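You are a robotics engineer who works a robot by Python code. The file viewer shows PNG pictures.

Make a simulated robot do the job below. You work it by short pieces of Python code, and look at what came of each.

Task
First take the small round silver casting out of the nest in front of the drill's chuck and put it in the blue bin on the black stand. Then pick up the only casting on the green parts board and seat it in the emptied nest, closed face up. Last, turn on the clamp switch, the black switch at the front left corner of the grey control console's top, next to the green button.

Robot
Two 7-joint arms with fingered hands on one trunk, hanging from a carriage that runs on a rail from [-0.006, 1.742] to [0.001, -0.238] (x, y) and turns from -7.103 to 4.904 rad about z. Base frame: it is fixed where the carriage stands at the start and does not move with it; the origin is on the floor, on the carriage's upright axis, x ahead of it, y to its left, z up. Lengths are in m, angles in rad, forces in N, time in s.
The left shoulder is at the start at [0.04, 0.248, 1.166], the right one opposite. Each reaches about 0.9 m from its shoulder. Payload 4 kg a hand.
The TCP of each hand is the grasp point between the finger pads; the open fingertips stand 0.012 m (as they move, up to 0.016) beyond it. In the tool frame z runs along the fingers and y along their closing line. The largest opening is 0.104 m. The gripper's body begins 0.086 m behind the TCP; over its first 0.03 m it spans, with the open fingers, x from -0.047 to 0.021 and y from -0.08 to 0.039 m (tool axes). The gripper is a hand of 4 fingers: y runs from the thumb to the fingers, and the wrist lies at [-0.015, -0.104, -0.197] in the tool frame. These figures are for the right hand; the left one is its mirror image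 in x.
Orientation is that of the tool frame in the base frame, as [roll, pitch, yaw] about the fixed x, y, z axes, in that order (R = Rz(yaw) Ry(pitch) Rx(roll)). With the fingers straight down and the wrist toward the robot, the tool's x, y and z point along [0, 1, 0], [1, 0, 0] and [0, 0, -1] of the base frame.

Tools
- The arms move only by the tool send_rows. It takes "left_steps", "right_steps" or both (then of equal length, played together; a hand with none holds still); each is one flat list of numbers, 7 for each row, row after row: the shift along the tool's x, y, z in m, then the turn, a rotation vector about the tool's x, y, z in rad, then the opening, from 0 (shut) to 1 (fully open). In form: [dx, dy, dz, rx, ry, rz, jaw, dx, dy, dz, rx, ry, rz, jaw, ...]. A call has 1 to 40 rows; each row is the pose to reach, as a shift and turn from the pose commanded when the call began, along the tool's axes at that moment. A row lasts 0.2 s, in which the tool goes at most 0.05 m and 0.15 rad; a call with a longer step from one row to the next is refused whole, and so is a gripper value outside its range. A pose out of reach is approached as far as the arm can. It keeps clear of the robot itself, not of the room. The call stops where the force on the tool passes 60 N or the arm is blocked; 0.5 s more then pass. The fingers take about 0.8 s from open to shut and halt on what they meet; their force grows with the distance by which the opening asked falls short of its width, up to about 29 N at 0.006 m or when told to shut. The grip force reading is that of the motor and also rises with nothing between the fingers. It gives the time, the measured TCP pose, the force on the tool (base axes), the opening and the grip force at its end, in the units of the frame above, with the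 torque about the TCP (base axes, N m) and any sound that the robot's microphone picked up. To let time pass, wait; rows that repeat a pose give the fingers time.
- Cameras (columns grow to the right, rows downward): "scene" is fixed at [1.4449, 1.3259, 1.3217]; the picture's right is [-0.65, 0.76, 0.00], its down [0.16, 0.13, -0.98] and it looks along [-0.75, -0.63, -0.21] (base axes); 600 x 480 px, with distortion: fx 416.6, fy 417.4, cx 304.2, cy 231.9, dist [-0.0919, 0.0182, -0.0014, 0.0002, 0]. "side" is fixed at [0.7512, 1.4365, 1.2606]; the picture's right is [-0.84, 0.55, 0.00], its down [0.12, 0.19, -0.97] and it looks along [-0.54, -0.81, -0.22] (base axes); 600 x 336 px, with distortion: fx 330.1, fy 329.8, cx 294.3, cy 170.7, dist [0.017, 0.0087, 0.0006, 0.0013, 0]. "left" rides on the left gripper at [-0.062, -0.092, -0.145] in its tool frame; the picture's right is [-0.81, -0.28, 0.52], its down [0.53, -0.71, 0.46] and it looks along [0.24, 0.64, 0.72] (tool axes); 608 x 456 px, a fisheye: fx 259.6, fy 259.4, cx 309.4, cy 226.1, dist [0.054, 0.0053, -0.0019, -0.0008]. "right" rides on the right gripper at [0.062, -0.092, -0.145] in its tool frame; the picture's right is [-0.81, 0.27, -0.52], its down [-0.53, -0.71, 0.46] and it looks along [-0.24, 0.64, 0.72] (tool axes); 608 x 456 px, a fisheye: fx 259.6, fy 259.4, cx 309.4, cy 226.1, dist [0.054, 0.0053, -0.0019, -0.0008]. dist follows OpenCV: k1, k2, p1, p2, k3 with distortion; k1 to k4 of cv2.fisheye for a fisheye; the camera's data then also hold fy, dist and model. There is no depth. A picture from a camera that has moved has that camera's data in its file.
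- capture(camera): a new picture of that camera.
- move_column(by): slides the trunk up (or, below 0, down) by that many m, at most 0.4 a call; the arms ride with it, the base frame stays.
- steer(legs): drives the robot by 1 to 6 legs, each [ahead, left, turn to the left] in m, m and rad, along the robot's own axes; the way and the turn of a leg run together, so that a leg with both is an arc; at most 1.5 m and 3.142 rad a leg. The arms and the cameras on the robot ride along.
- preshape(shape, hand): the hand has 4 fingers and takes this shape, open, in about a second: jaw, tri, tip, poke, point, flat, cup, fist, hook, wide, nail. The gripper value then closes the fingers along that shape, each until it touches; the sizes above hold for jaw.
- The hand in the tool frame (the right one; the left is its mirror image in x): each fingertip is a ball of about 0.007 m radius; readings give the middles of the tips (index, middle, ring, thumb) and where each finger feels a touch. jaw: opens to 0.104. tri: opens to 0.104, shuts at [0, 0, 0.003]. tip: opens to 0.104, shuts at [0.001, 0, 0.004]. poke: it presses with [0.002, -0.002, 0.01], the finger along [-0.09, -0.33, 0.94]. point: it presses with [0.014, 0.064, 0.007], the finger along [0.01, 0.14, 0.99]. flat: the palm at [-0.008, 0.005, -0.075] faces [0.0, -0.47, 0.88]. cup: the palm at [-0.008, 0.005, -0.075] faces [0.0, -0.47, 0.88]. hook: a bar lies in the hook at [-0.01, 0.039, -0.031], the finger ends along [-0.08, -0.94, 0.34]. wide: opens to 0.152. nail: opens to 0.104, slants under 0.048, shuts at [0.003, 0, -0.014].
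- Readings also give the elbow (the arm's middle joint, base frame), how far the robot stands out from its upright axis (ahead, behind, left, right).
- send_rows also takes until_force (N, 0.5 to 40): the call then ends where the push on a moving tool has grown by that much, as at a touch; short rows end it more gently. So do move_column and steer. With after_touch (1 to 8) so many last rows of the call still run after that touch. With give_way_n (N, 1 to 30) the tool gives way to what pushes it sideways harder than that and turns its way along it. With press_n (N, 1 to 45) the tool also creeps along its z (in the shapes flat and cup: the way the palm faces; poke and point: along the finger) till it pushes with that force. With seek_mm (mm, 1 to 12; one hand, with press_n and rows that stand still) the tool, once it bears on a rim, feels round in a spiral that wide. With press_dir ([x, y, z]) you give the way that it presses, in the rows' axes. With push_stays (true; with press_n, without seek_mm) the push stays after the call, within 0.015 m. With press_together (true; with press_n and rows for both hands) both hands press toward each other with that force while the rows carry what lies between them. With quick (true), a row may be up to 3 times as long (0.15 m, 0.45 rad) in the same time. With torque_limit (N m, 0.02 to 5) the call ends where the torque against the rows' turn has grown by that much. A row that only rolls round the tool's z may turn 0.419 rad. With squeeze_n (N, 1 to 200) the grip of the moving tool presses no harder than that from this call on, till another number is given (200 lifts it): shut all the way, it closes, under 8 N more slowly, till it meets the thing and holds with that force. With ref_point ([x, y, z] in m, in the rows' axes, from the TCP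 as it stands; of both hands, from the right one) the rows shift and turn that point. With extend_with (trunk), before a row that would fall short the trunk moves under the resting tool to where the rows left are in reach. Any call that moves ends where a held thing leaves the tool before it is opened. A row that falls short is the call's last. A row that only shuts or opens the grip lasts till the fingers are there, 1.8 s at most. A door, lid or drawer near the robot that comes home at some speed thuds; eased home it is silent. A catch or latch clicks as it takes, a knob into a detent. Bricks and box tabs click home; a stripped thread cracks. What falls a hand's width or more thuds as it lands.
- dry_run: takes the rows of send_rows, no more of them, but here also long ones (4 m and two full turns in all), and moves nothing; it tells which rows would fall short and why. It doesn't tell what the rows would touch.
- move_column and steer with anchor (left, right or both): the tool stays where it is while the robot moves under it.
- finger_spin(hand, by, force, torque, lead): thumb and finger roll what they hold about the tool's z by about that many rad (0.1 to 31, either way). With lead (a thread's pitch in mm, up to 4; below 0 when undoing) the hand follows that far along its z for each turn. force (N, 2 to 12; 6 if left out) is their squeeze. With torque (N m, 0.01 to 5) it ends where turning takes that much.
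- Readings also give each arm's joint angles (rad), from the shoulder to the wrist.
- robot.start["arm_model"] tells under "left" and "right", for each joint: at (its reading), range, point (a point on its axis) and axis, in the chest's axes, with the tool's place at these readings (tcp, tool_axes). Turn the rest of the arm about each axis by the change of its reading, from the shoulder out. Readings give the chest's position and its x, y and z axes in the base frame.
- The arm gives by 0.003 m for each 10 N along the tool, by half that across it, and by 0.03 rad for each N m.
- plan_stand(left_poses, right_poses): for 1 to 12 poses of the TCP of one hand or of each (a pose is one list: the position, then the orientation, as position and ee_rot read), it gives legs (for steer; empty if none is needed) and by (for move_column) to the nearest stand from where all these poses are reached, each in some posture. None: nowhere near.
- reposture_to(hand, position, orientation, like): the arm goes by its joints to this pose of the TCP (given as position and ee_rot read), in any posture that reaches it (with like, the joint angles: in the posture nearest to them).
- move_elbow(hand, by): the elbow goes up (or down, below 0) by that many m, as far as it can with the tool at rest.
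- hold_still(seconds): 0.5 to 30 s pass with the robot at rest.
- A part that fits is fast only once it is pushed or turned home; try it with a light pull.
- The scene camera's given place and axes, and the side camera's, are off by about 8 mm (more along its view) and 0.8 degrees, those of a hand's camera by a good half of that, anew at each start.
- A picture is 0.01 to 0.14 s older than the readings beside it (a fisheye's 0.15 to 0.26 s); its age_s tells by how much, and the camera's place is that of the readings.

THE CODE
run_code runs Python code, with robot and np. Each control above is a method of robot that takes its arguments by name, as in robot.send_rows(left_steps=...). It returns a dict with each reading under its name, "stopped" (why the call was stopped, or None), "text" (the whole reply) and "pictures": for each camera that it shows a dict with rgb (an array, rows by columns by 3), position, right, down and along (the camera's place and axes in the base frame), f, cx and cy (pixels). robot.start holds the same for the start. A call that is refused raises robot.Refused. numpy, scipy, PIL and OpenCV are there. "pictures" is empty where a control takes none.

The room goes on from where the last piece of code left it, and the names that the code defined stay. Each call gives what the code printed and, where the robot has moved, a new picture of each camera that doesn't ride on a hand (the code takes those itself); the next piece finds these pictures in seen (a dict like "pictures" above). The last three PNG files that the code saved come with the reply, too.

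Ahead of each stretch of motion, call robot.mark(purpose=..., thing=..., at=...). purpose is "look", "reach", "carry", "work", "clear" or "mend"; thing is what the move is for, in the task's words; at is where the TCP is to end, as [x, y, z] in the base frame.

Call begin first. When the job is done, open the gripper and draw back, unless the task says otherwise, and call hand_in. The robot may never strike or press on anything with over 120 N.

Request:
begin()

```text
The code runs in /workdir/runs/start0.
clock: 0.0
left_position: [0.4439, 0.4691, 1.1807]
left_ee_rot: [-3.141, -0.001, 1.571]
left_wrist_force: [0.1, -0.4, -0.9]
left_moment: [-0.01, -0.01, 0.01]
left_finger_gap: 0.1039
left_grasp_force: 0.1
left_shape: jaw
left_fingertips: [[-0.0051, 0.0577, 0.003], [0.0114, 0.059, 0.0045], [0.0279, 0.0596, 0.0005], [0.0003, -0.058, 0.0025]]
left_joint angles: [0.276, 1.524, 0.368, 1.934, 1.529, -1.585, 0.346]
left_elbow: [0.0698, 0.5727, 1.1701]
right_position: [0.5283, 0.0436, 1.2318]
right_ee_rot: [-3.138, 0.001, 1.57]
right_wrist_force: [-0.1, 0.7, 0.3]
right_moment: [-0.01, 0.0, 0.0]
right_finger_gap: 0.1037
right_grasp_force: 0.1
right_shape: jaw
right_fingertips: [[0.0062, 0.0579, 0.0032], [-0.0109, 0.059, 0.0046], [-0.0281, 0.0592, -0.0002], [-0.0005, -0.0585, 0.0013]]
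right_joint angles: [2.007, 0.218, -1.368, 1.475, -1.789, 1.703, -1.918]
right_elbow: [0.3287, -0.2893, 1.3051]
trunk travel left (down, up): [-0.288, 0.475]
robot x, y, heading: [0.0001, -0.0006, -0.002]
stands out: [0.605, 0.094, 0.638, 0.359]
chest position: [0.0012, -0.0004, 1.1663]
chest axes: [[1.0, 0.0, 0.0], [0.0, 1.0, 0.0], [0.0, 0.0, 1.0]]
at 0 s; pictures: scene, side
```

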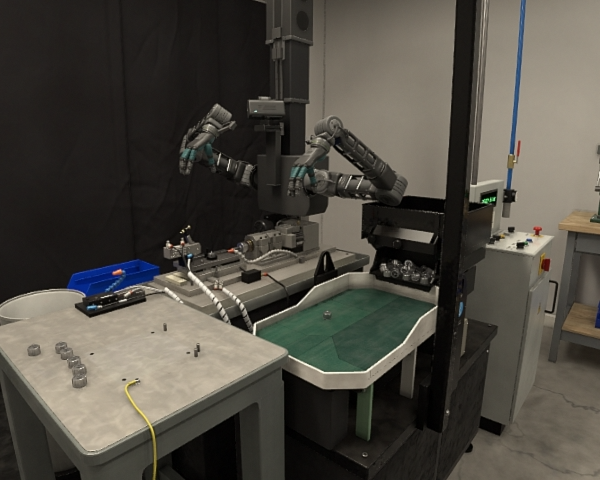

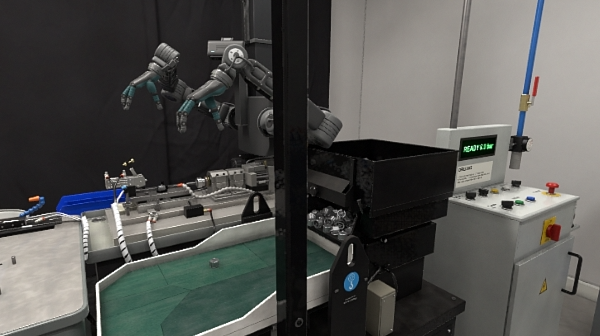

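```python
import numpy as np, cv2
from PIL import Image
print(robot.start.keys())
print(robot.start['arm_model'])
P={}
for c in ['scene','side','left','right']:
    r=robot.capture(camera=c)
    P[c]=r['pictures'][c]
    print(c,{k:v for k,v in P[c].items() if k!='rgb'})
def save(img,name,s=1):
    im=Image.fromarray(img)
    if s!=1: im=im.resize((int(im.width*s),int(im.height*s)),Image.LANCZOS)
    im.save(name)
save(P['left']['rgb'],'l.png',2);save(P['right']['rgb'],'r.png',2);save(P['scene']['rgb'],'s.png',2.5)
```

```text
dict_keys(['stopped', 'text', 'clock', 'left_position', 'left_ee_rot', 'left_wrist_force', 'left_moment', 'left_finger_gap', 'left_grasp_force', 'left_shape', 'left_fingertips', 'left_joint angles', 'left_elbow', 'right_position', 'right_ee_rot', 'right_wrist_force', 'right_moment', 'right_finger_gap', 'right_grasp_force', 'right_shape', 'right_fingertips', 'right_joint angles', 'right_elbow', 'trunk travel left (down, up)', 'robot x, y, heading', 'stands out', 'chest position', 'chest axes', 'pictures', 'arm_model'])
{'left': {'at': [0.27629, 1.52315, 0.36826, 1.93313, 1.52856, -1.58511, 0.34488], 'range': [[-1.15192, 2.96706], [-0.40143, 2.56563], [-2.56563, 2.56563], [0.03491, 2.51327], [-2.86234, 2.86234], [-2.00713, 2.00713], [-3.00197, 3.00197]], 'point': [[0.04, 0.1765, 0.0], [0.04, 0.2483, 0.0], [0.0413, 0.3455, -0.0044], [0.0688, 0.5729, 0.0036], [0.1615, 0.5638, 0.0738], [0.3391, 0.483, 0.2119], [0.3722, 0.483, 0.168]], 'axis': [[0.0, -1.0, 0.0], [0.9621, 0.0, 0.2728], [-0.013, -0.9989, 0.0459], [0.6006, -0.0445, -0.7983], [-0.7429, 0.3379, -0.5778], [-0.2699, -0.9412, -0.2034], [-0.6018, -0.0001, 0.7986]], 'slides': [False, False, False, False, False, False, False], 'tcp': [0.4435, 0.4681, 0.0147], 'tool_axes': [[-0.0001, 1.0, 0.0], [1.0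, 0.0001, 0.0], [0.0, 0.0, -1.0]]}, 'right': {'at': [2.00765, 0.21834, -1.36921, 1.47533, -1.78949, 1.70362, -1.91881], 'range': [[-1.15192, 2.96706], [-0.40143, 2.56563], [-2.56563, 2.56563], [0.03491, 2.51327], [-2.86234, 2.86234], [-2.00713, 2.00713], [-3.00197, 3.00197]], 'point': [[0.04, -0.1765, 0.0], [0.04, -0.2483, 0.0], [0.1261, -0.2694, 0.0402], [0.3303, -0.2891, 0.1424], [0.3786, -0.1938, 0.1891], [0.4244, 0.0288, 0.263], [0.4574, 0.0288, 0.2191]], 'axis': [[0.0, -1.0, 0.0], [0.4231, 0.0, -0.9061], [0.8845, -0.2166, 0.4131], [-0.4539, -0.1955, 0.8693], [0.1914, 0.9315, 0.3094], [-0.7511, 0.3419, -0.5648], [0.6009, -0.0002, -0.7993]], 'slides': [False, False, False, False, False, False, False], 'tcp': [0.5286, 0.0438, 0.0657], 'tool_axes': [[0.0008, 1.0, 0.0004], [1.0, -0.0008, -0.0011], [-0.0011, 0.0004, -1.0]]}}
scene {'position': array([1.4449, 1.3259, 1.3217]), 'right': array([-0.6462,  0.7632,  0.    ]), 'down': array([ 0.1567,  0.1327, -0.9787]), 'along': array([-0.7469, -0.6324, -0.2053]), 'f': 416.6, 'cx': 304.2, 'cy': 231.9, 'fy': 417.4, 'dist': array([-0.0919,  0.0182, -0.0014,  0.0002,  0.    ]), 'model': 'radial', 'age_s': 0.067}
side {'position': array([0.7512, 1.4365, 1.2606]), 'right': array([-0.8351,  0.5501,  0.    ]), 'down': array([ 0.1222,  0.1855, -0.975 ]), 'along': array([-0.5363, -0.8143, -0.2222]), 'f': 330.1, 'cx': 294.3, 'cy': 170.7, 'fy': 329.8, 'dist': array([0.017 , 0.0087, 0.0006, 0.0013, 0.    ]), 'model': 'radial', 'age_s': 0.054}
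left {'position': array([0.3545, 0.4047, 1.3258]), 'right': array([-0.2754, -0.8107, -0.5167]), 'down': array([-0.7128,  0.5328, -0.4561]), 'along': array([ 0.645 ,  0.2427, -0.7246]), 'f': 259.6, 'cx': 309.4, 'cy': 226.1, 'fy': 259.4, 'dist': array([ 0.054 ,  0.0053, -0.0019, -0.0008]), 'model': 'fisheye', 'age_s': 0.239}
right {'position': array([0.437 , 0.106 , 1.3762]), 'right': array([ 0.2745, -0.8117,  0.5156]), 'down': array([-0.7147, -0.5308, -0.4553]), 'along': array([ 0.6432, -0.2436, -0.7259]), 'f': 259.6, 'cx': 309.4, 'cy': 226.1, 'fy': 259.4, 'dist': array([ 0.054 ,  0.0053, -0.0019, -0.0008]), 'model': 'fisheye', 'age_s': 0.206}
at 0 s; pictures: l.png, r.png, s.png
```

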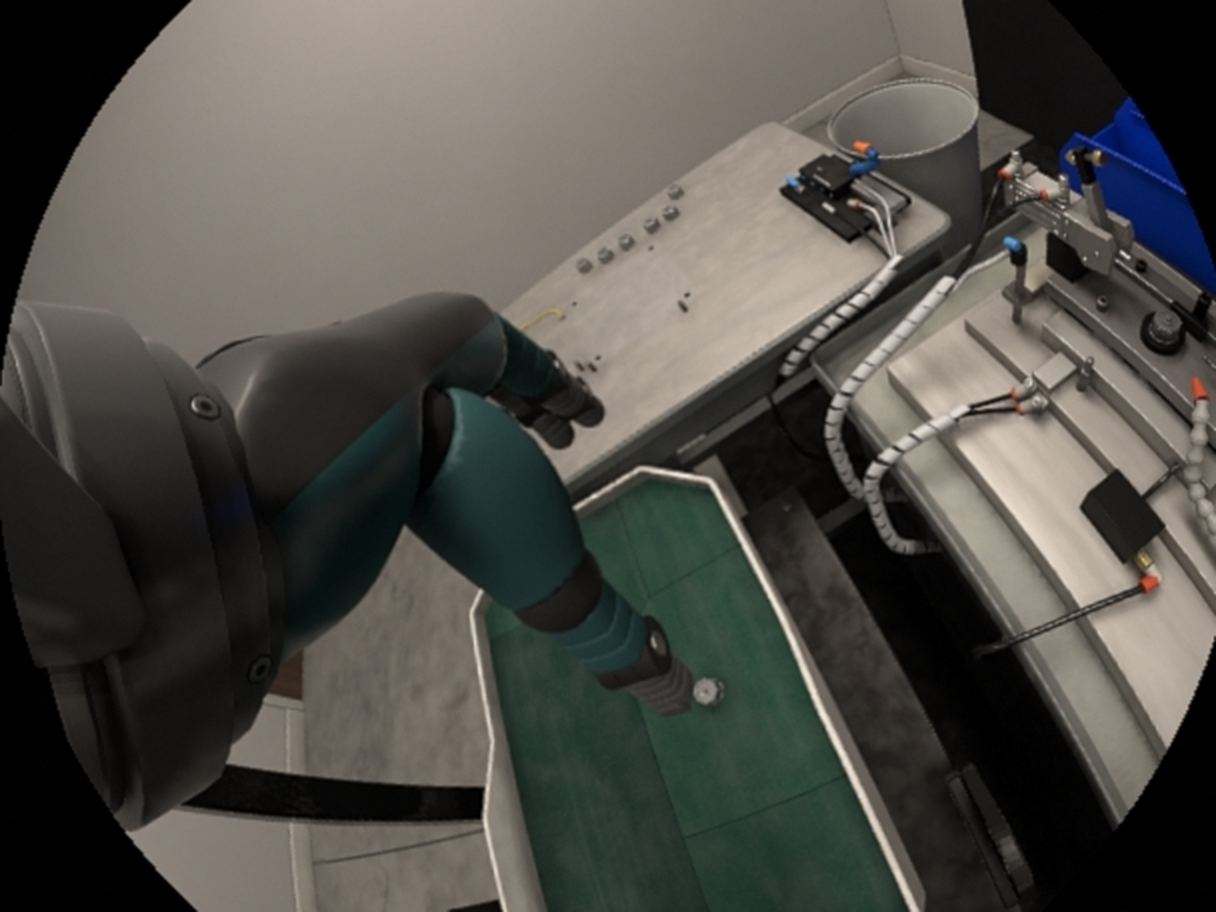

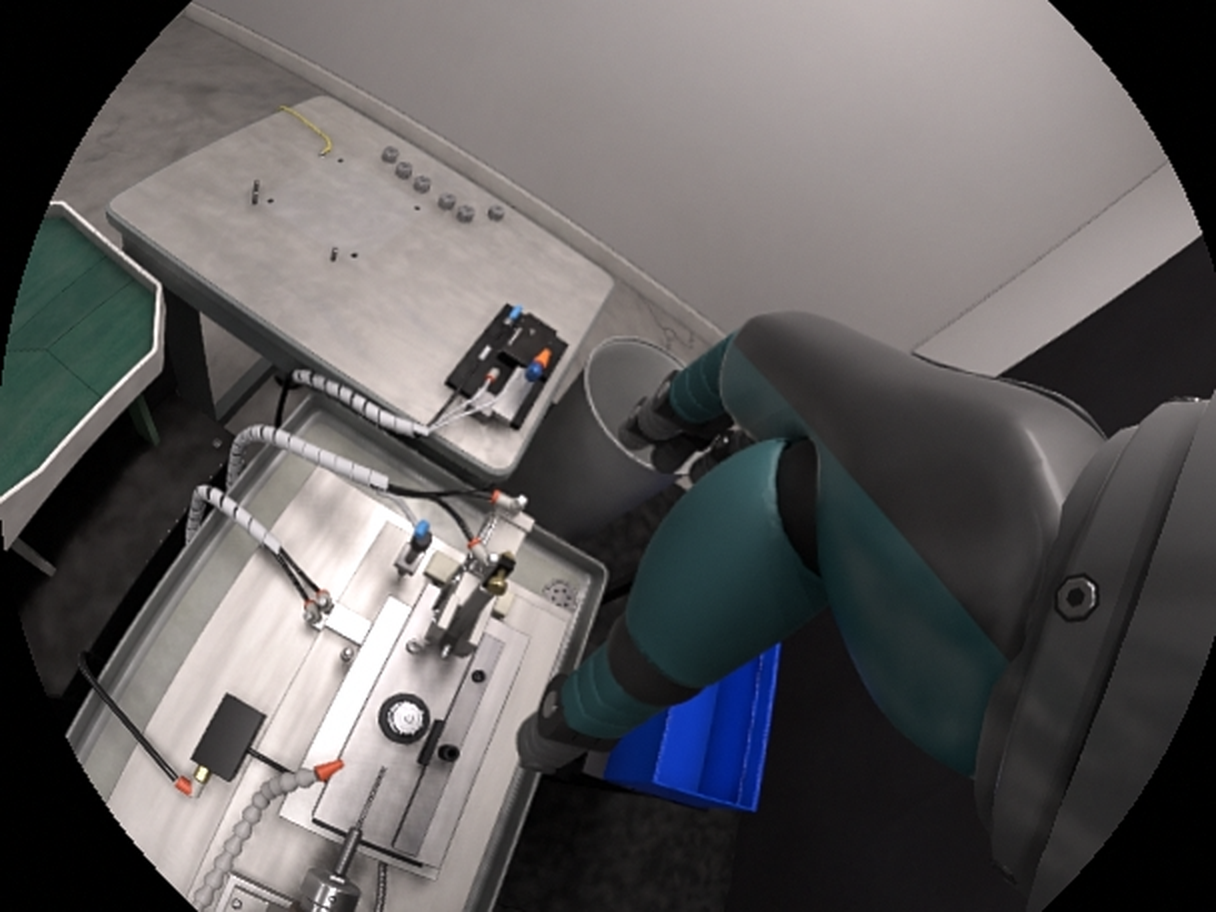

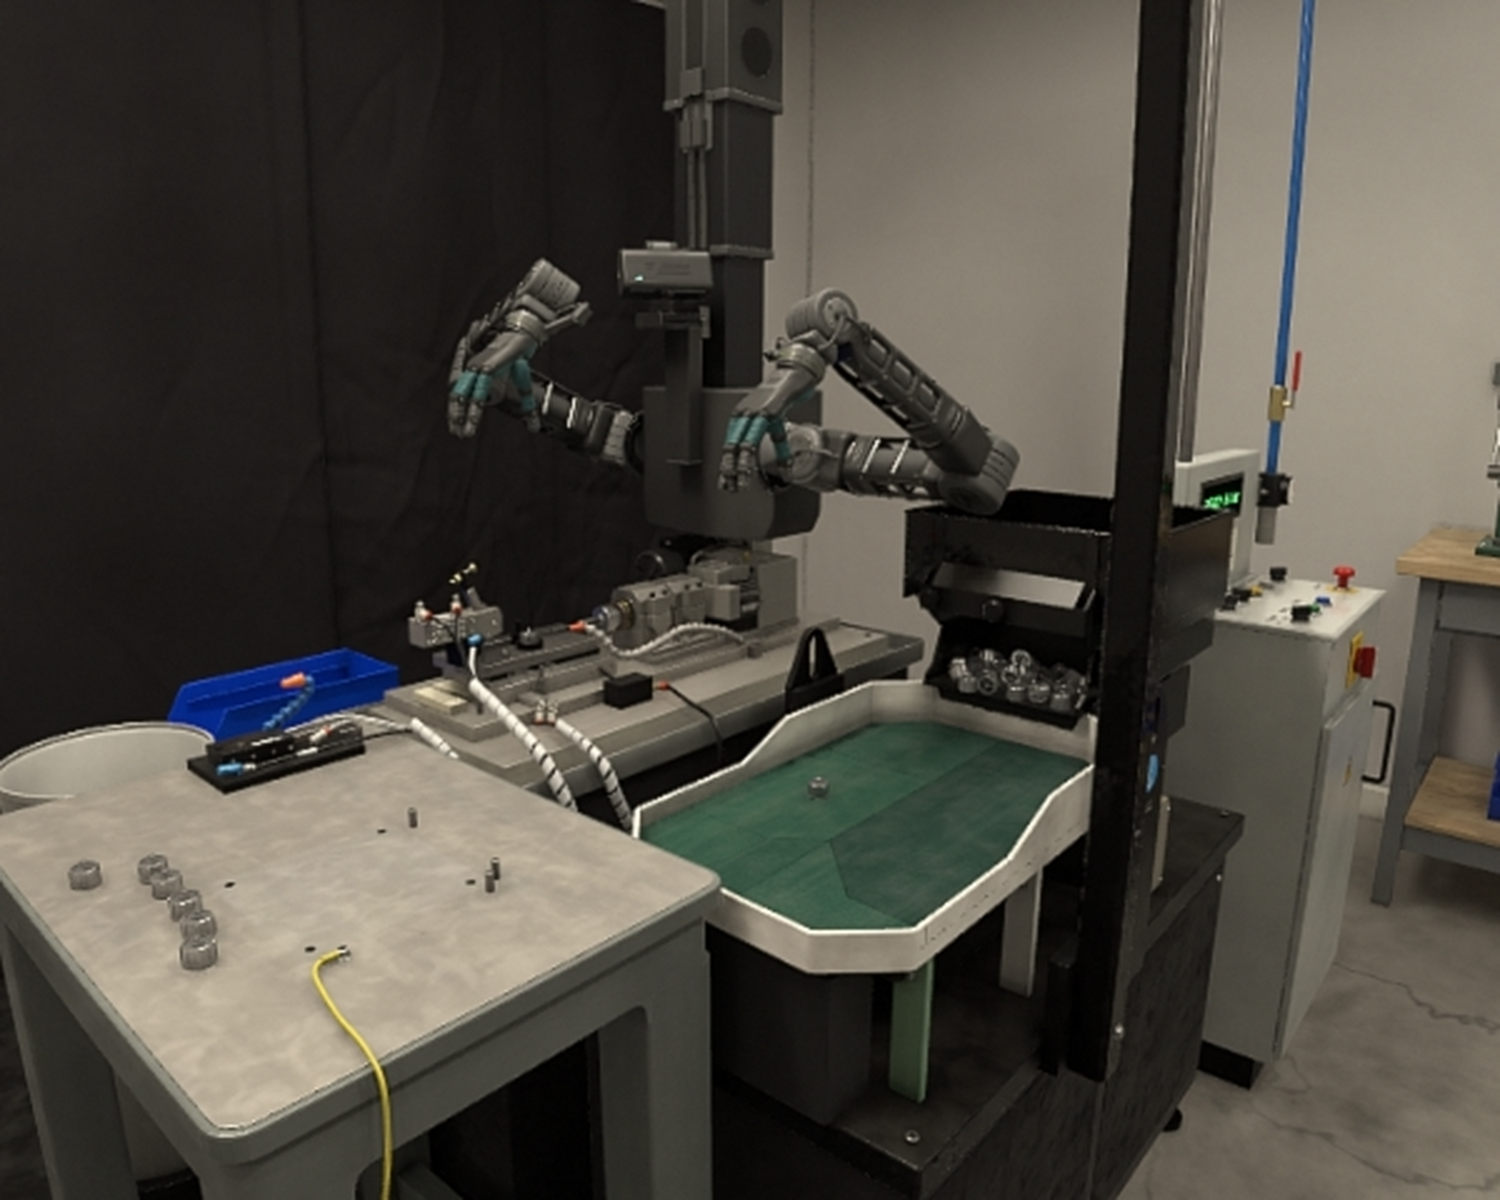

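```python
from scipy.spatial.transform import Rotation as Rot
def Kd(p):
    return np.array([[p['f'],0,p['cx']],[0,p.get('fy',p['f']),p['cy']],[0,0,1.]]),np.array(p['dist'],float)
def Rc(p): return np.stack([p['right'],p['down'],p['along']],1)
def ray(p,u,v):
    K,d=Kd(p); x=np.array([[[u,v]]],float)
    n=(cv2.fisheye.undistortPoints(x,K,d) if p['model']=='fisheye' else cv2.undistortPoints(x,K,d)).ravel()
    r=Rc(p)@np.array([n[0],n[1],1]); return r/np.linalg.norm(r)
def proj(p,X):
    X=np.atleast_2d(np.array(X,float)); c=(X-p['position'])@Rc(p); K,d=Kd(p)
    if p['model']=='fisheye':
        r=np.hypot(c[:,0],c[:,1]); th=np.arctan2(r,c[:,2])
        td=th*(1+d[0]*th**2+d[1]*th**4+d[2]*th**6+d[3]*th**8); s=td/np.maximum(r,1e-12)
        return np.stack([K[0,0]*c[:,0]*s+K[0,2],K[1,1]*c[:,1]*s+K[1,2]],1)
    return cv2.projectPoints(c.reshape(-1,1,3),np.zeros(3),np.zeros(3),K,d)[0].reshape(-1,2)
def tri(obs):
    A=np.zeros((3,3));b=np.zeros(3);L=[]
    for p,u,v in obs:
        r=ray(p,u,v);M=np.eye(3)-np.outer(r,r);A+=M;b+=M@p['position'];L.append((M,p['position']))
    X=np.linalg.solve(A,b);return X,[round(float(np.linalg.norm(M@(X-o))),4) for M,o in L]
def onz(p,u,v,z):
    r=ray(p,u,v);return p['position']+r*(z-p['position'][2])/r[2]
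def crop(p,u,v,w,name=None,size=900,h=None,gain=1.0):
    h=h or w
    img=p['rgb']; s=size/(2*w)
    u0,v0=u-w,v-h
    M=np.array([[s,0,-u0*s],[0,s,-v0*s]])
    o=cv2.warpAffine(img,M,(int(2*w*s),int(2*h*s)),flags=cv2.INTER_CUBIC)
    if gain!=1: o=(255*(o/255.)**(1/gain)).astype(np.uint8)
    o=np.ascontiguousarray(o)
    st=5 if w<=25 else 10 if w<=60 else 20 if w<=150 else 50
    for x in range(int(np.ceil(u0/st))*st,int(u+w)+1,st):
        X=int((x-u0)*s);cv2.line(o,(X,0),(X,8),(255,255,0),1);cv2.putText(o,str(x),(X-12,22),0,0.4,(255,255,0),1)
    for y in range(int(np.ceil(v0/st))*st,int(v+h)+1,st):
        Y=int((y-v0)*s);cv2.line(o,(0,Y),(8,Y),(255,255,0),1);cv2.putText(o,str(y),(10,Y+4),0,0.4,(255,255,0),1)
    if name: Image.fromarray(o).save(name)
    return o
a=crop(P['right'],202,358,50,size=750);b=crop(P['left'],570,165,50,size=750,gain=1.3)
Image.fromarray(np.hstack([a,b])).save('a.png')
a=crop(P['left'],354,346,20,size=500);b=crop(P['scene'],327,314,15,size=500);c=crop(P['side'],214,262,15,size=500)
Image.fromarray(np.hstack([a,b,c])).save('b.png')
a=crop(P['scene'],210,255,50,size=750,gain=1.4);b=crop(P['side'],160,190,50,size=750,gain=1.4)
Image.fromarray(np.hstack([a,b])).save('c.png')
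```

```text
at 0 s; pictures: a.png, b.png, c.png
```

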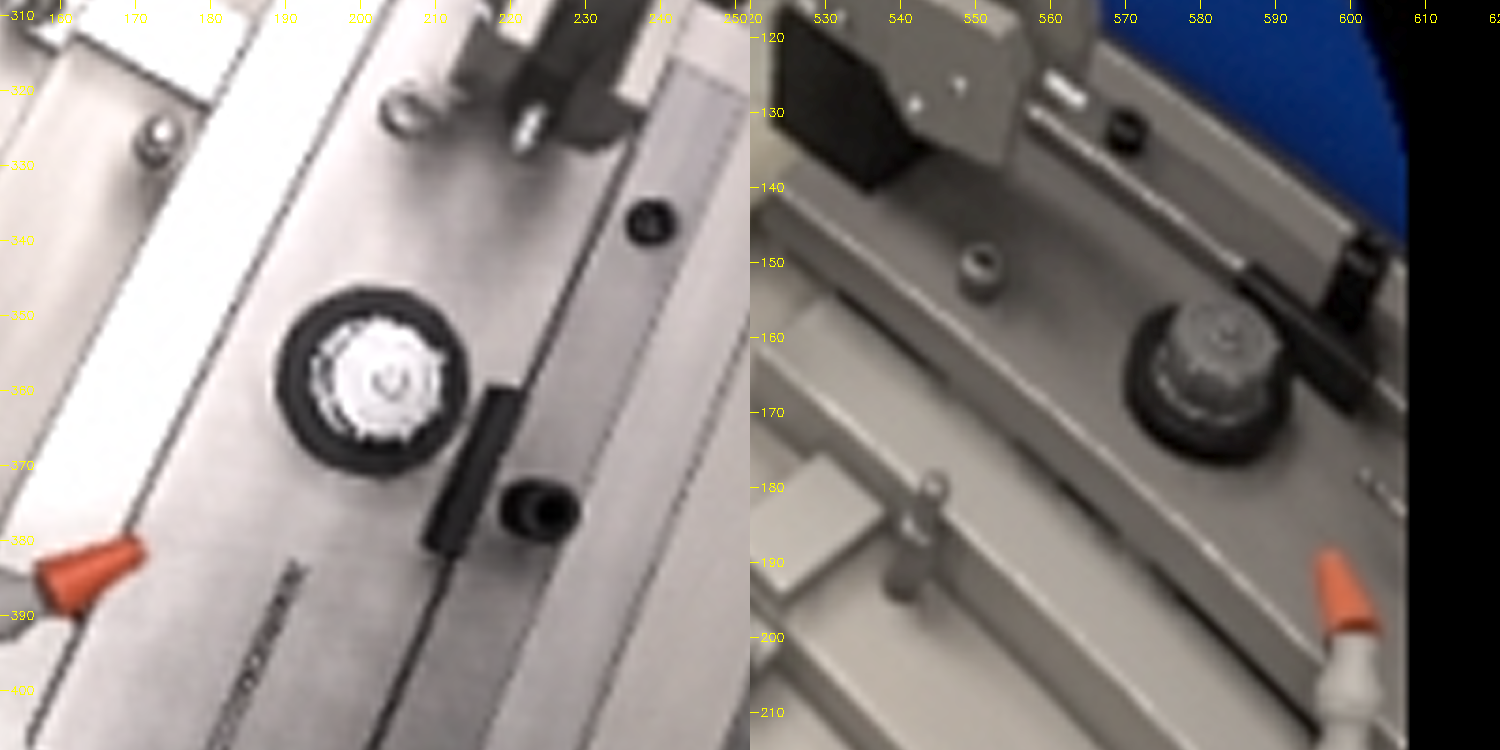

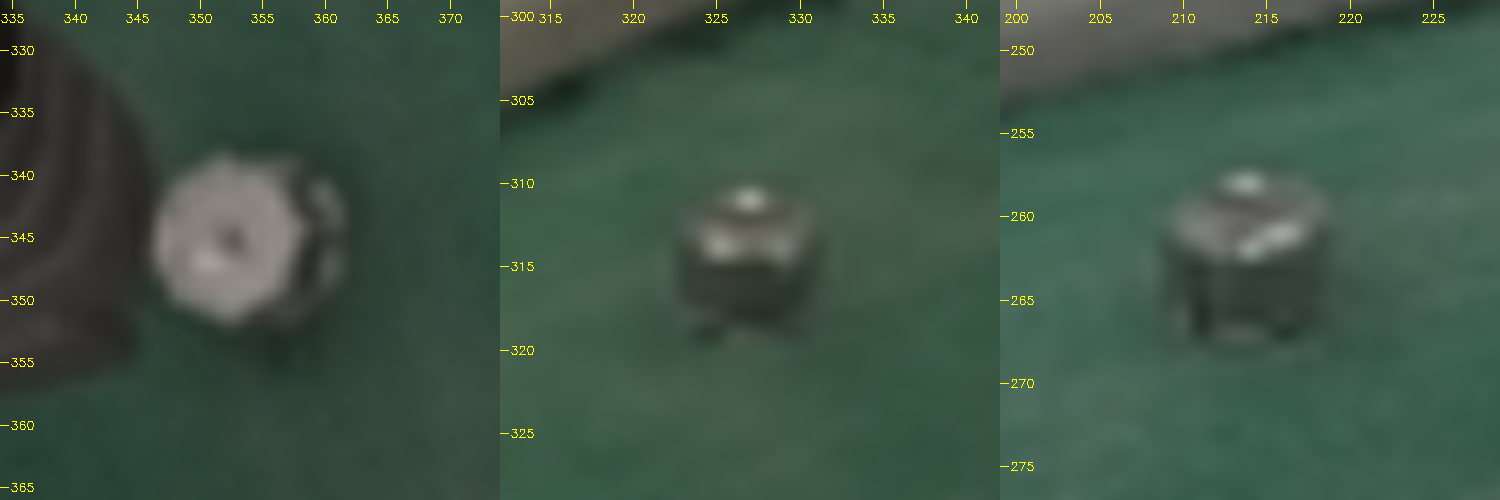

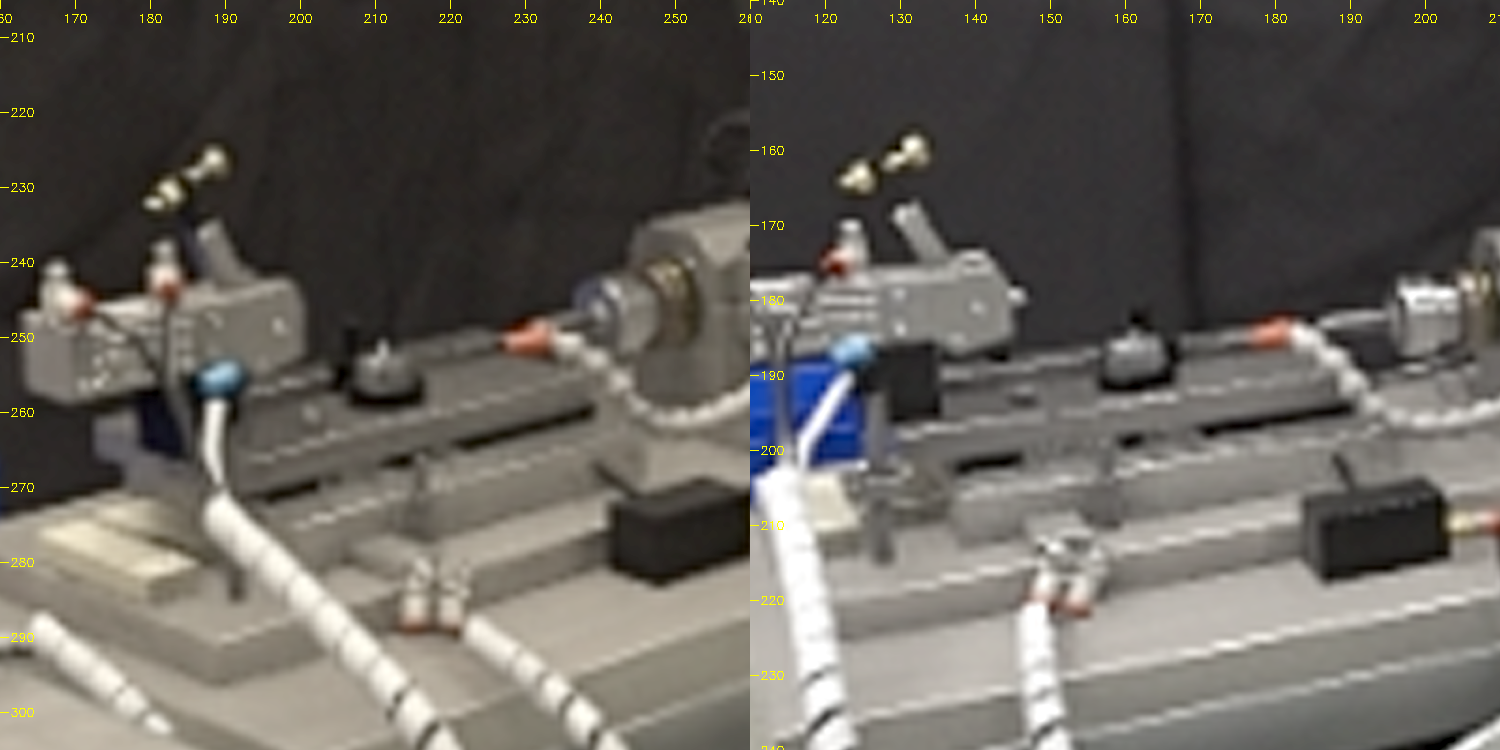

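```python
S,D,L,R_=P['scene'],P['side'],P['left'],P['right']
print('nest top',tri([(R_,204.2,358.7),(L,583.7,159.3)]),tri([(R_,204.2,358.7),(L,583.7,159.3),(S,210.9,251),(D,161.5,184)]))
print('board top',tri([(L,351.5,346),(S,327,311),(D,213.8,258)]))
print('nozzle',tri([(R_,171,381),(L,597,189)]),tri([(R_,171,381),(L,597,189),(S,227,250.5),(D,177,184.7)]))
print('blue',tri([(R_,210.5,265),(L,506.5,122),(S,189.5,255.5),(D,123.5,186.7)]))
print('bolt',tri([(R_,225.3,376.2),(L,602,149)]))
print('drill tip',tri([(R_,191.5,383),(L,601.5,178)]))
a=crop(S,515,235,45,size=750);b=crop(D,510,195,65,size=750)
Image.fromarray(np.hstack([a,b])).save('a.png')
save(D['rgb'],'b.png',2.5)
a=crop(S,115,280,60,size=750,gain=1.4);b=crop(R_,340,370,70,size=750,gain=1.4)
Image.fromarray(np.hstack([a,b])).save('c.png')
```

```text
nest top (array([0.48168258, 0.0453414 , 0.93847417]), [0.0089, 0.0089]) (array([0.48521296, 0.03672193, 0.91437766]), [0.0102, 0.0137, 0.0028, 0.0094])
board top (array([0.4704578 , 0.58957667, 0.81129497]), [0.0061, 0.0042, 0.0029])
nozzle (array([0.42821266, 0.07722643, 0.94224082]), [0.0095, 0.0095]) (array([0.43023283, 0.06771608, 0.91149725]), [0.013, 0.0155, 0.0022, 0.0106])
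blue (array([0.62903172, 0.10235068, 0.93905316]), [0.0084, 0.0138, 0.0013, 0.0079])
bolt (array([0.47041137, 0.00540203, 0.9470622 ]), [0.0094, 0.0094])
drill tip (array([0.43841718, 0.04707455, 0.93515885]), [0.0089, 0.0089])
at 0 s; pictures: a.png, b.png, c.png
```

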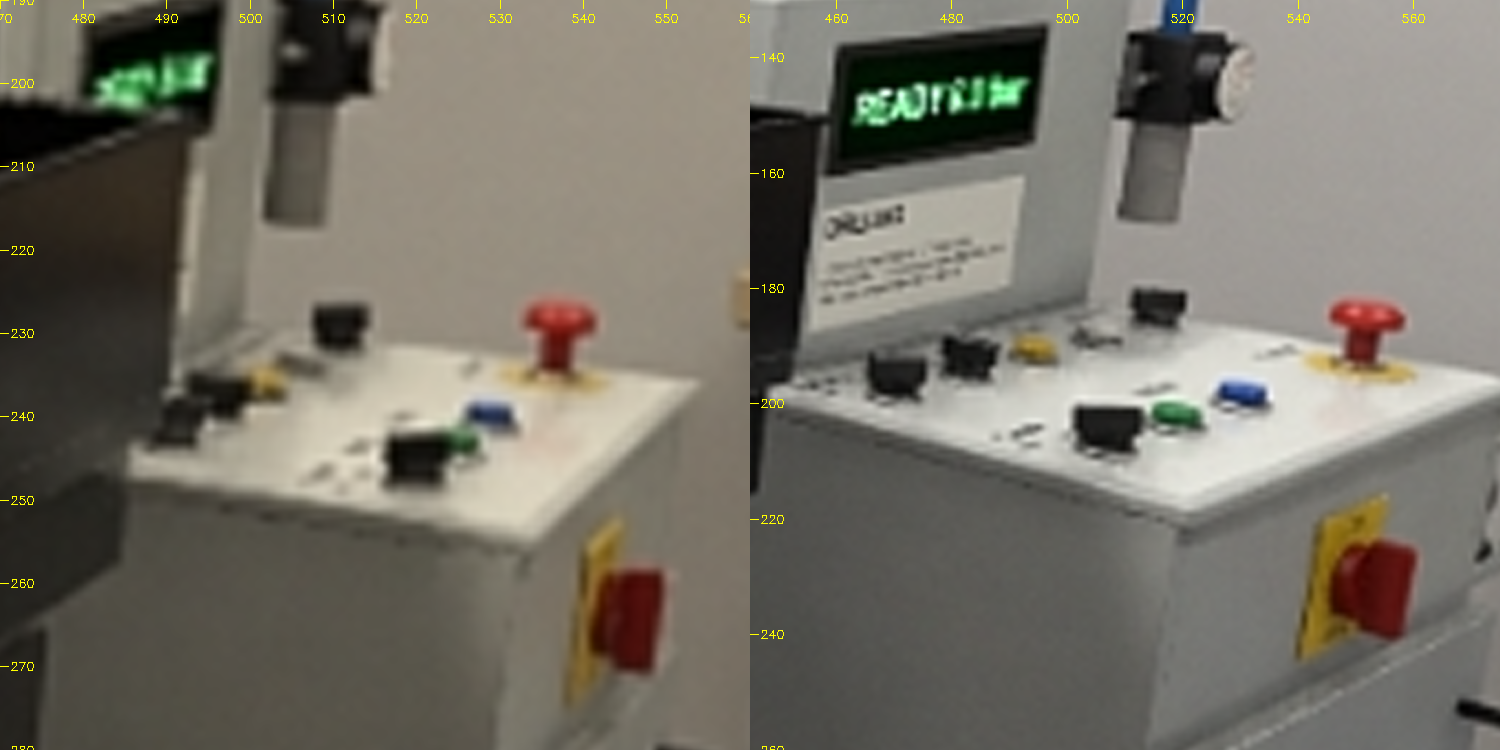

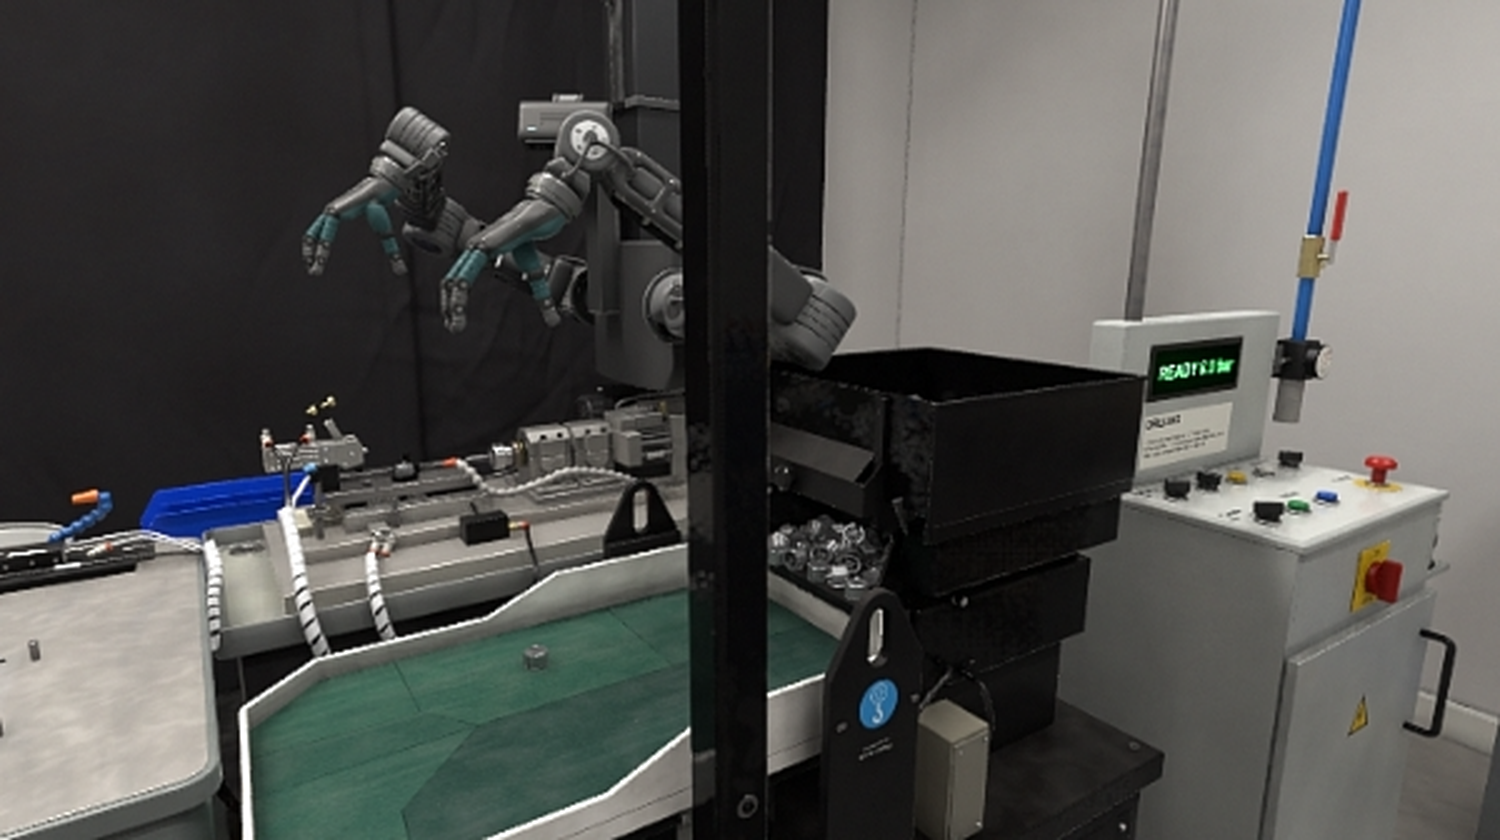

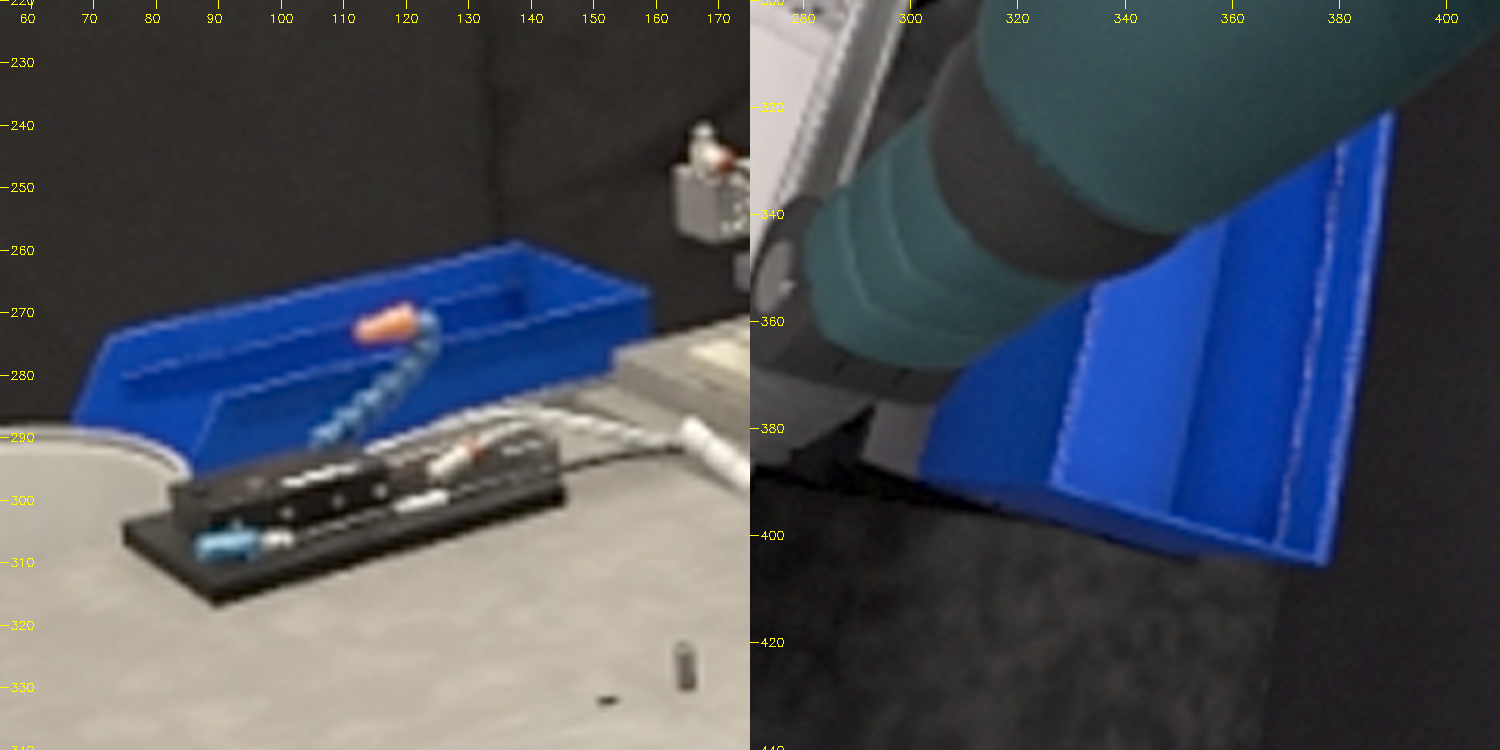

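```python
print(r['text'])
def tool(rd,h):
    return np.array(rd[h+'_position']),Rot.from_euler('xyz',rd[h+'_ee_rot']).as_matrix()
rd0=r
for h in ['left','right']:
    p,Rm=tool(r,h);print(h,Rm.T@(P[h]['position']-p),Rm.T@Rc(P[h]))
def mark(p,pts,u,v,w,size=750,gain=1.3):
    o=crop(p,u,v,w,size=size,gain=gain);s=size/(2*w)
    for q in proj(p,pts):
        cv2.circle(o,(int((q[0]-u+w)*s),int((q[1]-v+w)*s)),3,(255,0,0),-1)
    return o
tips={}
for h in ['left','right']:
    p,Rm=tool(r,h);tips[h]=p+np.array(r[h+'_fingertips'])@Rm.T
allt=np.vstack([tips['left'],tips['right']])
Image.fromarray(np.vstack([np.hstack([mark(S,allt,197,160,25,600),mark(S,allt,303,180,25,600)]),np.hstack([mark(D,allt,142,95,28,600),mark(D,allt,200,118,28,600)])])).save('a.png')
Image.fromarray(np.vstack([np.hstack([mark(L,tips['left'],280,205,35,600),mark(L,tips['left'],330,340,35,600)]),np.hstack([mark(R_,tips['right'],335,220,35,600),mark(R_,tips['right'],280,365,35,600)])])).save('b.png')
print(proj(L,tips['left']),proj(R_,tips['right']))
```

```text
taken
Traceback (most recent call last):
  File "code4", line 7, in <module>
    p,Rm=tool(r,h);print(h,Rm.T@(P[h]['position']-p),Rm.T@Rc(P[h]))
         ~~~~^^^^^
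  File "code4", line 4, in tool
    return np.array(rd[h+'_position']),Rot.from_euler('xyz',rd[h+'_ee_rot']).as_matrix()
                    ~~^^^^^^^^^^^^^^^
KeyError: 'left_position'
at 0 s; pictures: none, as the robot has not moved
```

```python
print(r.keys(), robot.start['pictures'].keys())
rd0=robot.start
for h in ['left','right']:
    p,Rm=tool(rd0,h);print(h,Rm.T@(P[h]['position']-p),Rm.T@Rc(P[h]))
def mark(p,pts,u,v,w,size=750,gain=1.3):
    o=crop(p,u,v,w,size=size,gain=gain);s=size/(2*w)
    for q in proj(p,pts):
        cv2.circle(o,(int((q[0]-u+w)*s),int((q[1]-v+w)*s)),3,(255,0,0),-1)
    return o
tips={}
for h in ['left','right']:
    p,Rm=tool(rd0,h);tips[h]=p+np.array(rd0[h+'_fingertips'])@Rm.T
allt=np.vstack([tips['left'],tips['right']])
Image.fromarray(np.vstack([np.hstack([mark(S,allt,197,160,25,600),mark(S,allt,303,180,25,600)]),np.hstack([mark(D,allt,142,95,28,600),mark(D,allt,200,118,28,600)])])).save('a.png')
Image.fromarray(np.vstack([np.hstack([mark(L,tips['left'],280,205,35,600),mark(L,tips['left'],330,340,35,600)]),np.hstack([mark(R_,tips['right'],335,220,35,600),mark(R_,tips['right'],280,365,35,600)])])).save('b.png')
print(proj(L,tips['left']),proj(R_,tips['right']))
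for i in range(2):
    q=robot.capture(camera='left')['pictures']['left'];print(q['position'],q['along'])
```

```text
dict_keys(['stopped', 'text', 'taken', 'pictures']) dict_keys(['scene', 'right', 'left', 'side'])
left [-0.06423666 -0.08949913 -0.14511129] [[-0.81116019  0.5324888   0.2418439 ]
 [-0.27525932 -0.71242072  0.64547889]
 [ 0.51605232  0.45705502  0.72445979]]
right [ 0.06218284 -0.09186807 -0.14413314] [[-0.81199635 -0.5309134  -0.2423617 ]
 [ 0.27329506 -0.71263483  0.6459984 ]
 [-0.51577344  0.45839434  0.72382655]]
[[294.96927646 219.30162893]
 [280.31384539 229.42477089]
 [262.75663556 236.8732061 ]
 [334.8261737  359.19344336]] [[321.82715682 214.78943557]
 [337.11089725 225.4794657 ]
 [355.81659308 233.28736393]
 [283.97208417 355.17650839]]
[0.3545 0.4047 1.3258] [ 0.645   0.2427 -0.7246]
[0.3545 0.4047 1.3258] [ 0.645   0.2427 -0.7246]
at 0 s; pictures: a.png, b.png
```

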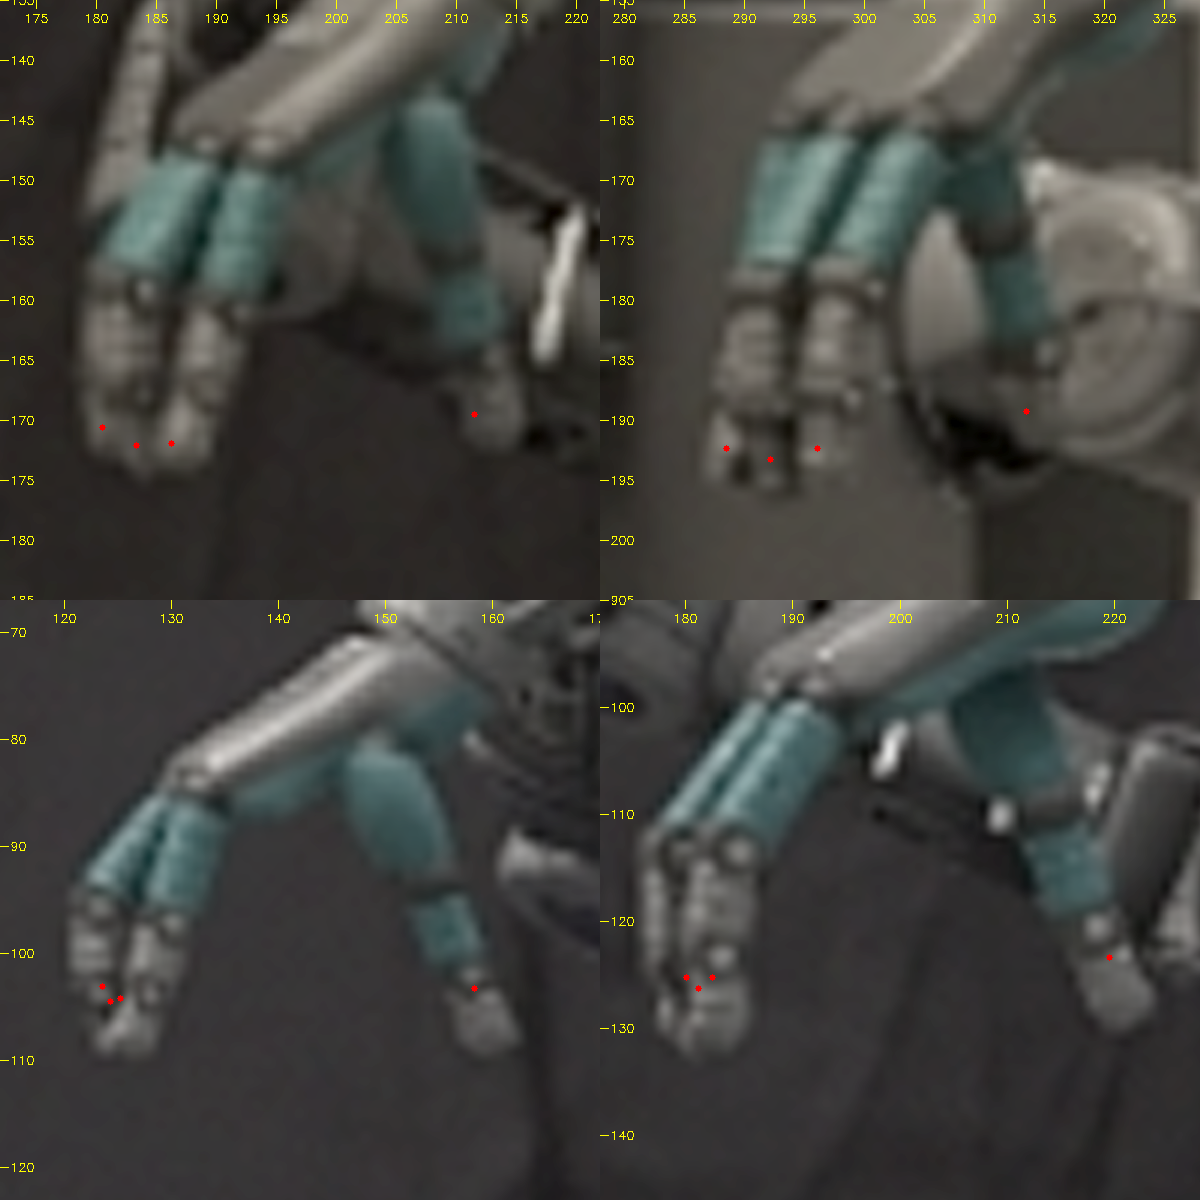

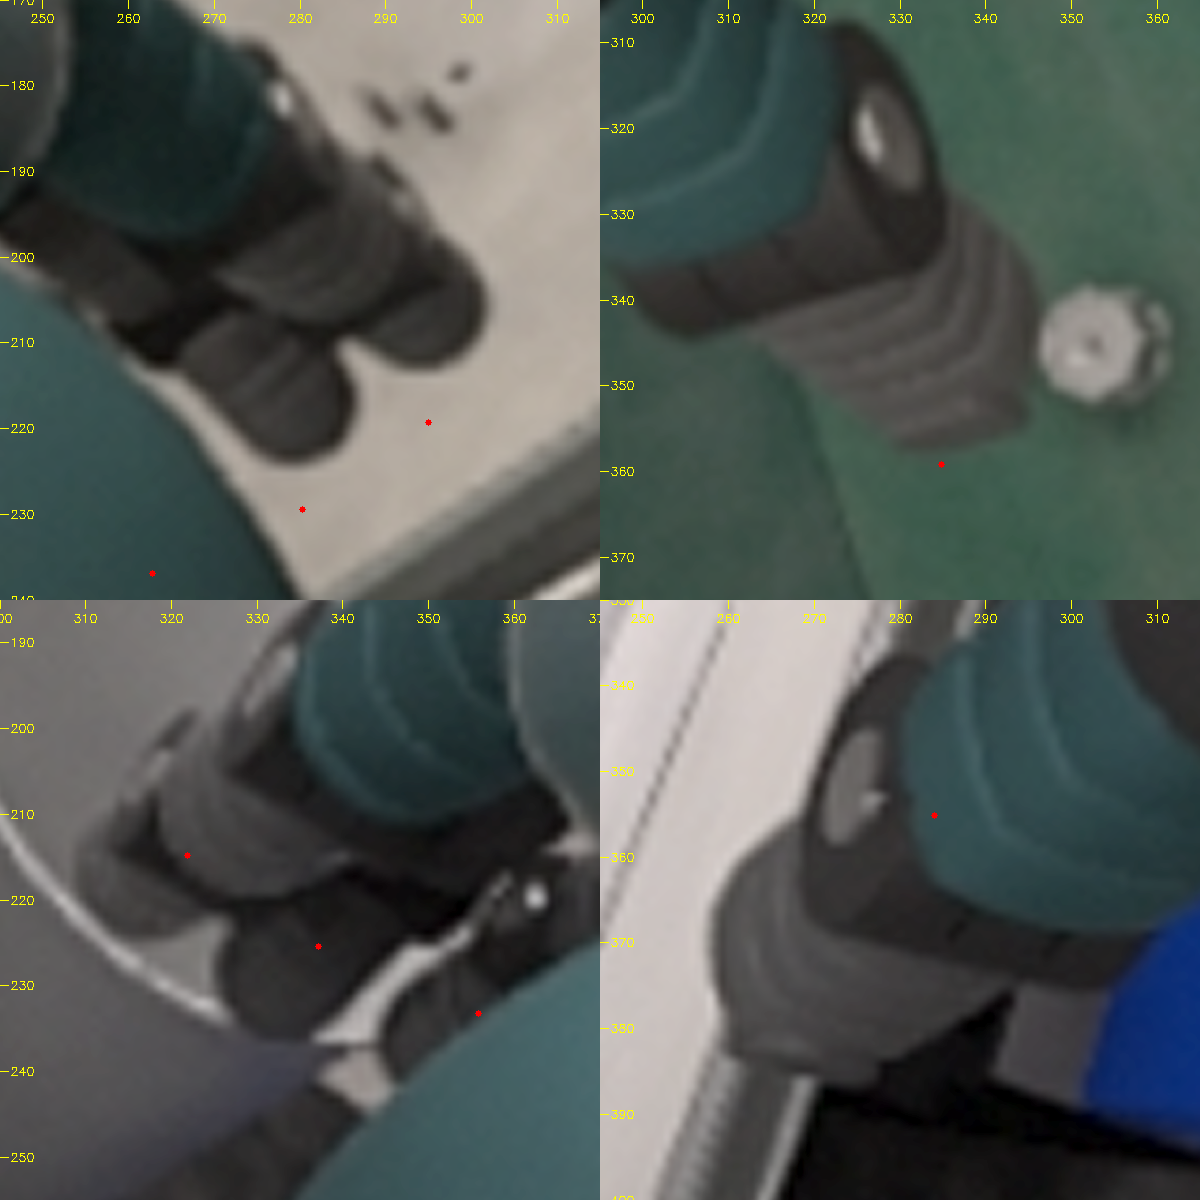

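```python
def grid(ims,n,name):
    rows=[np.hstack(ims[i:i+n]) for i in range(0,len(ims),n)]
    Image.fromarray(np.vstack(rows)).save(name)
grid([crop(L,320,125,50,size=700),crop(R_,195,100,60,size=700),crop(S,60,360,40,size=700),crop(S,165,355,50,size=700)],2,'a.png')
grid([crop(L,550,245,50,size=700,gain=1.3),crop(R_,125,350,60,size=700),crop(S,240,275,40,size=700,gain=1.3),crop(D,175,210,40,size=700,gain=1.3)],2,'b.png')
grid([crop(L,425,100,45,size=700,gain=1.3),crop(R_,250,185,45,size=700),crop(L,320,260,60,size=700,gain=1.3),crop(R_,55,145,60,size=700,gain=1.3)],2,'c.png')
```

```text
at 0 s; pictures: a.png, b.png, c.png
```

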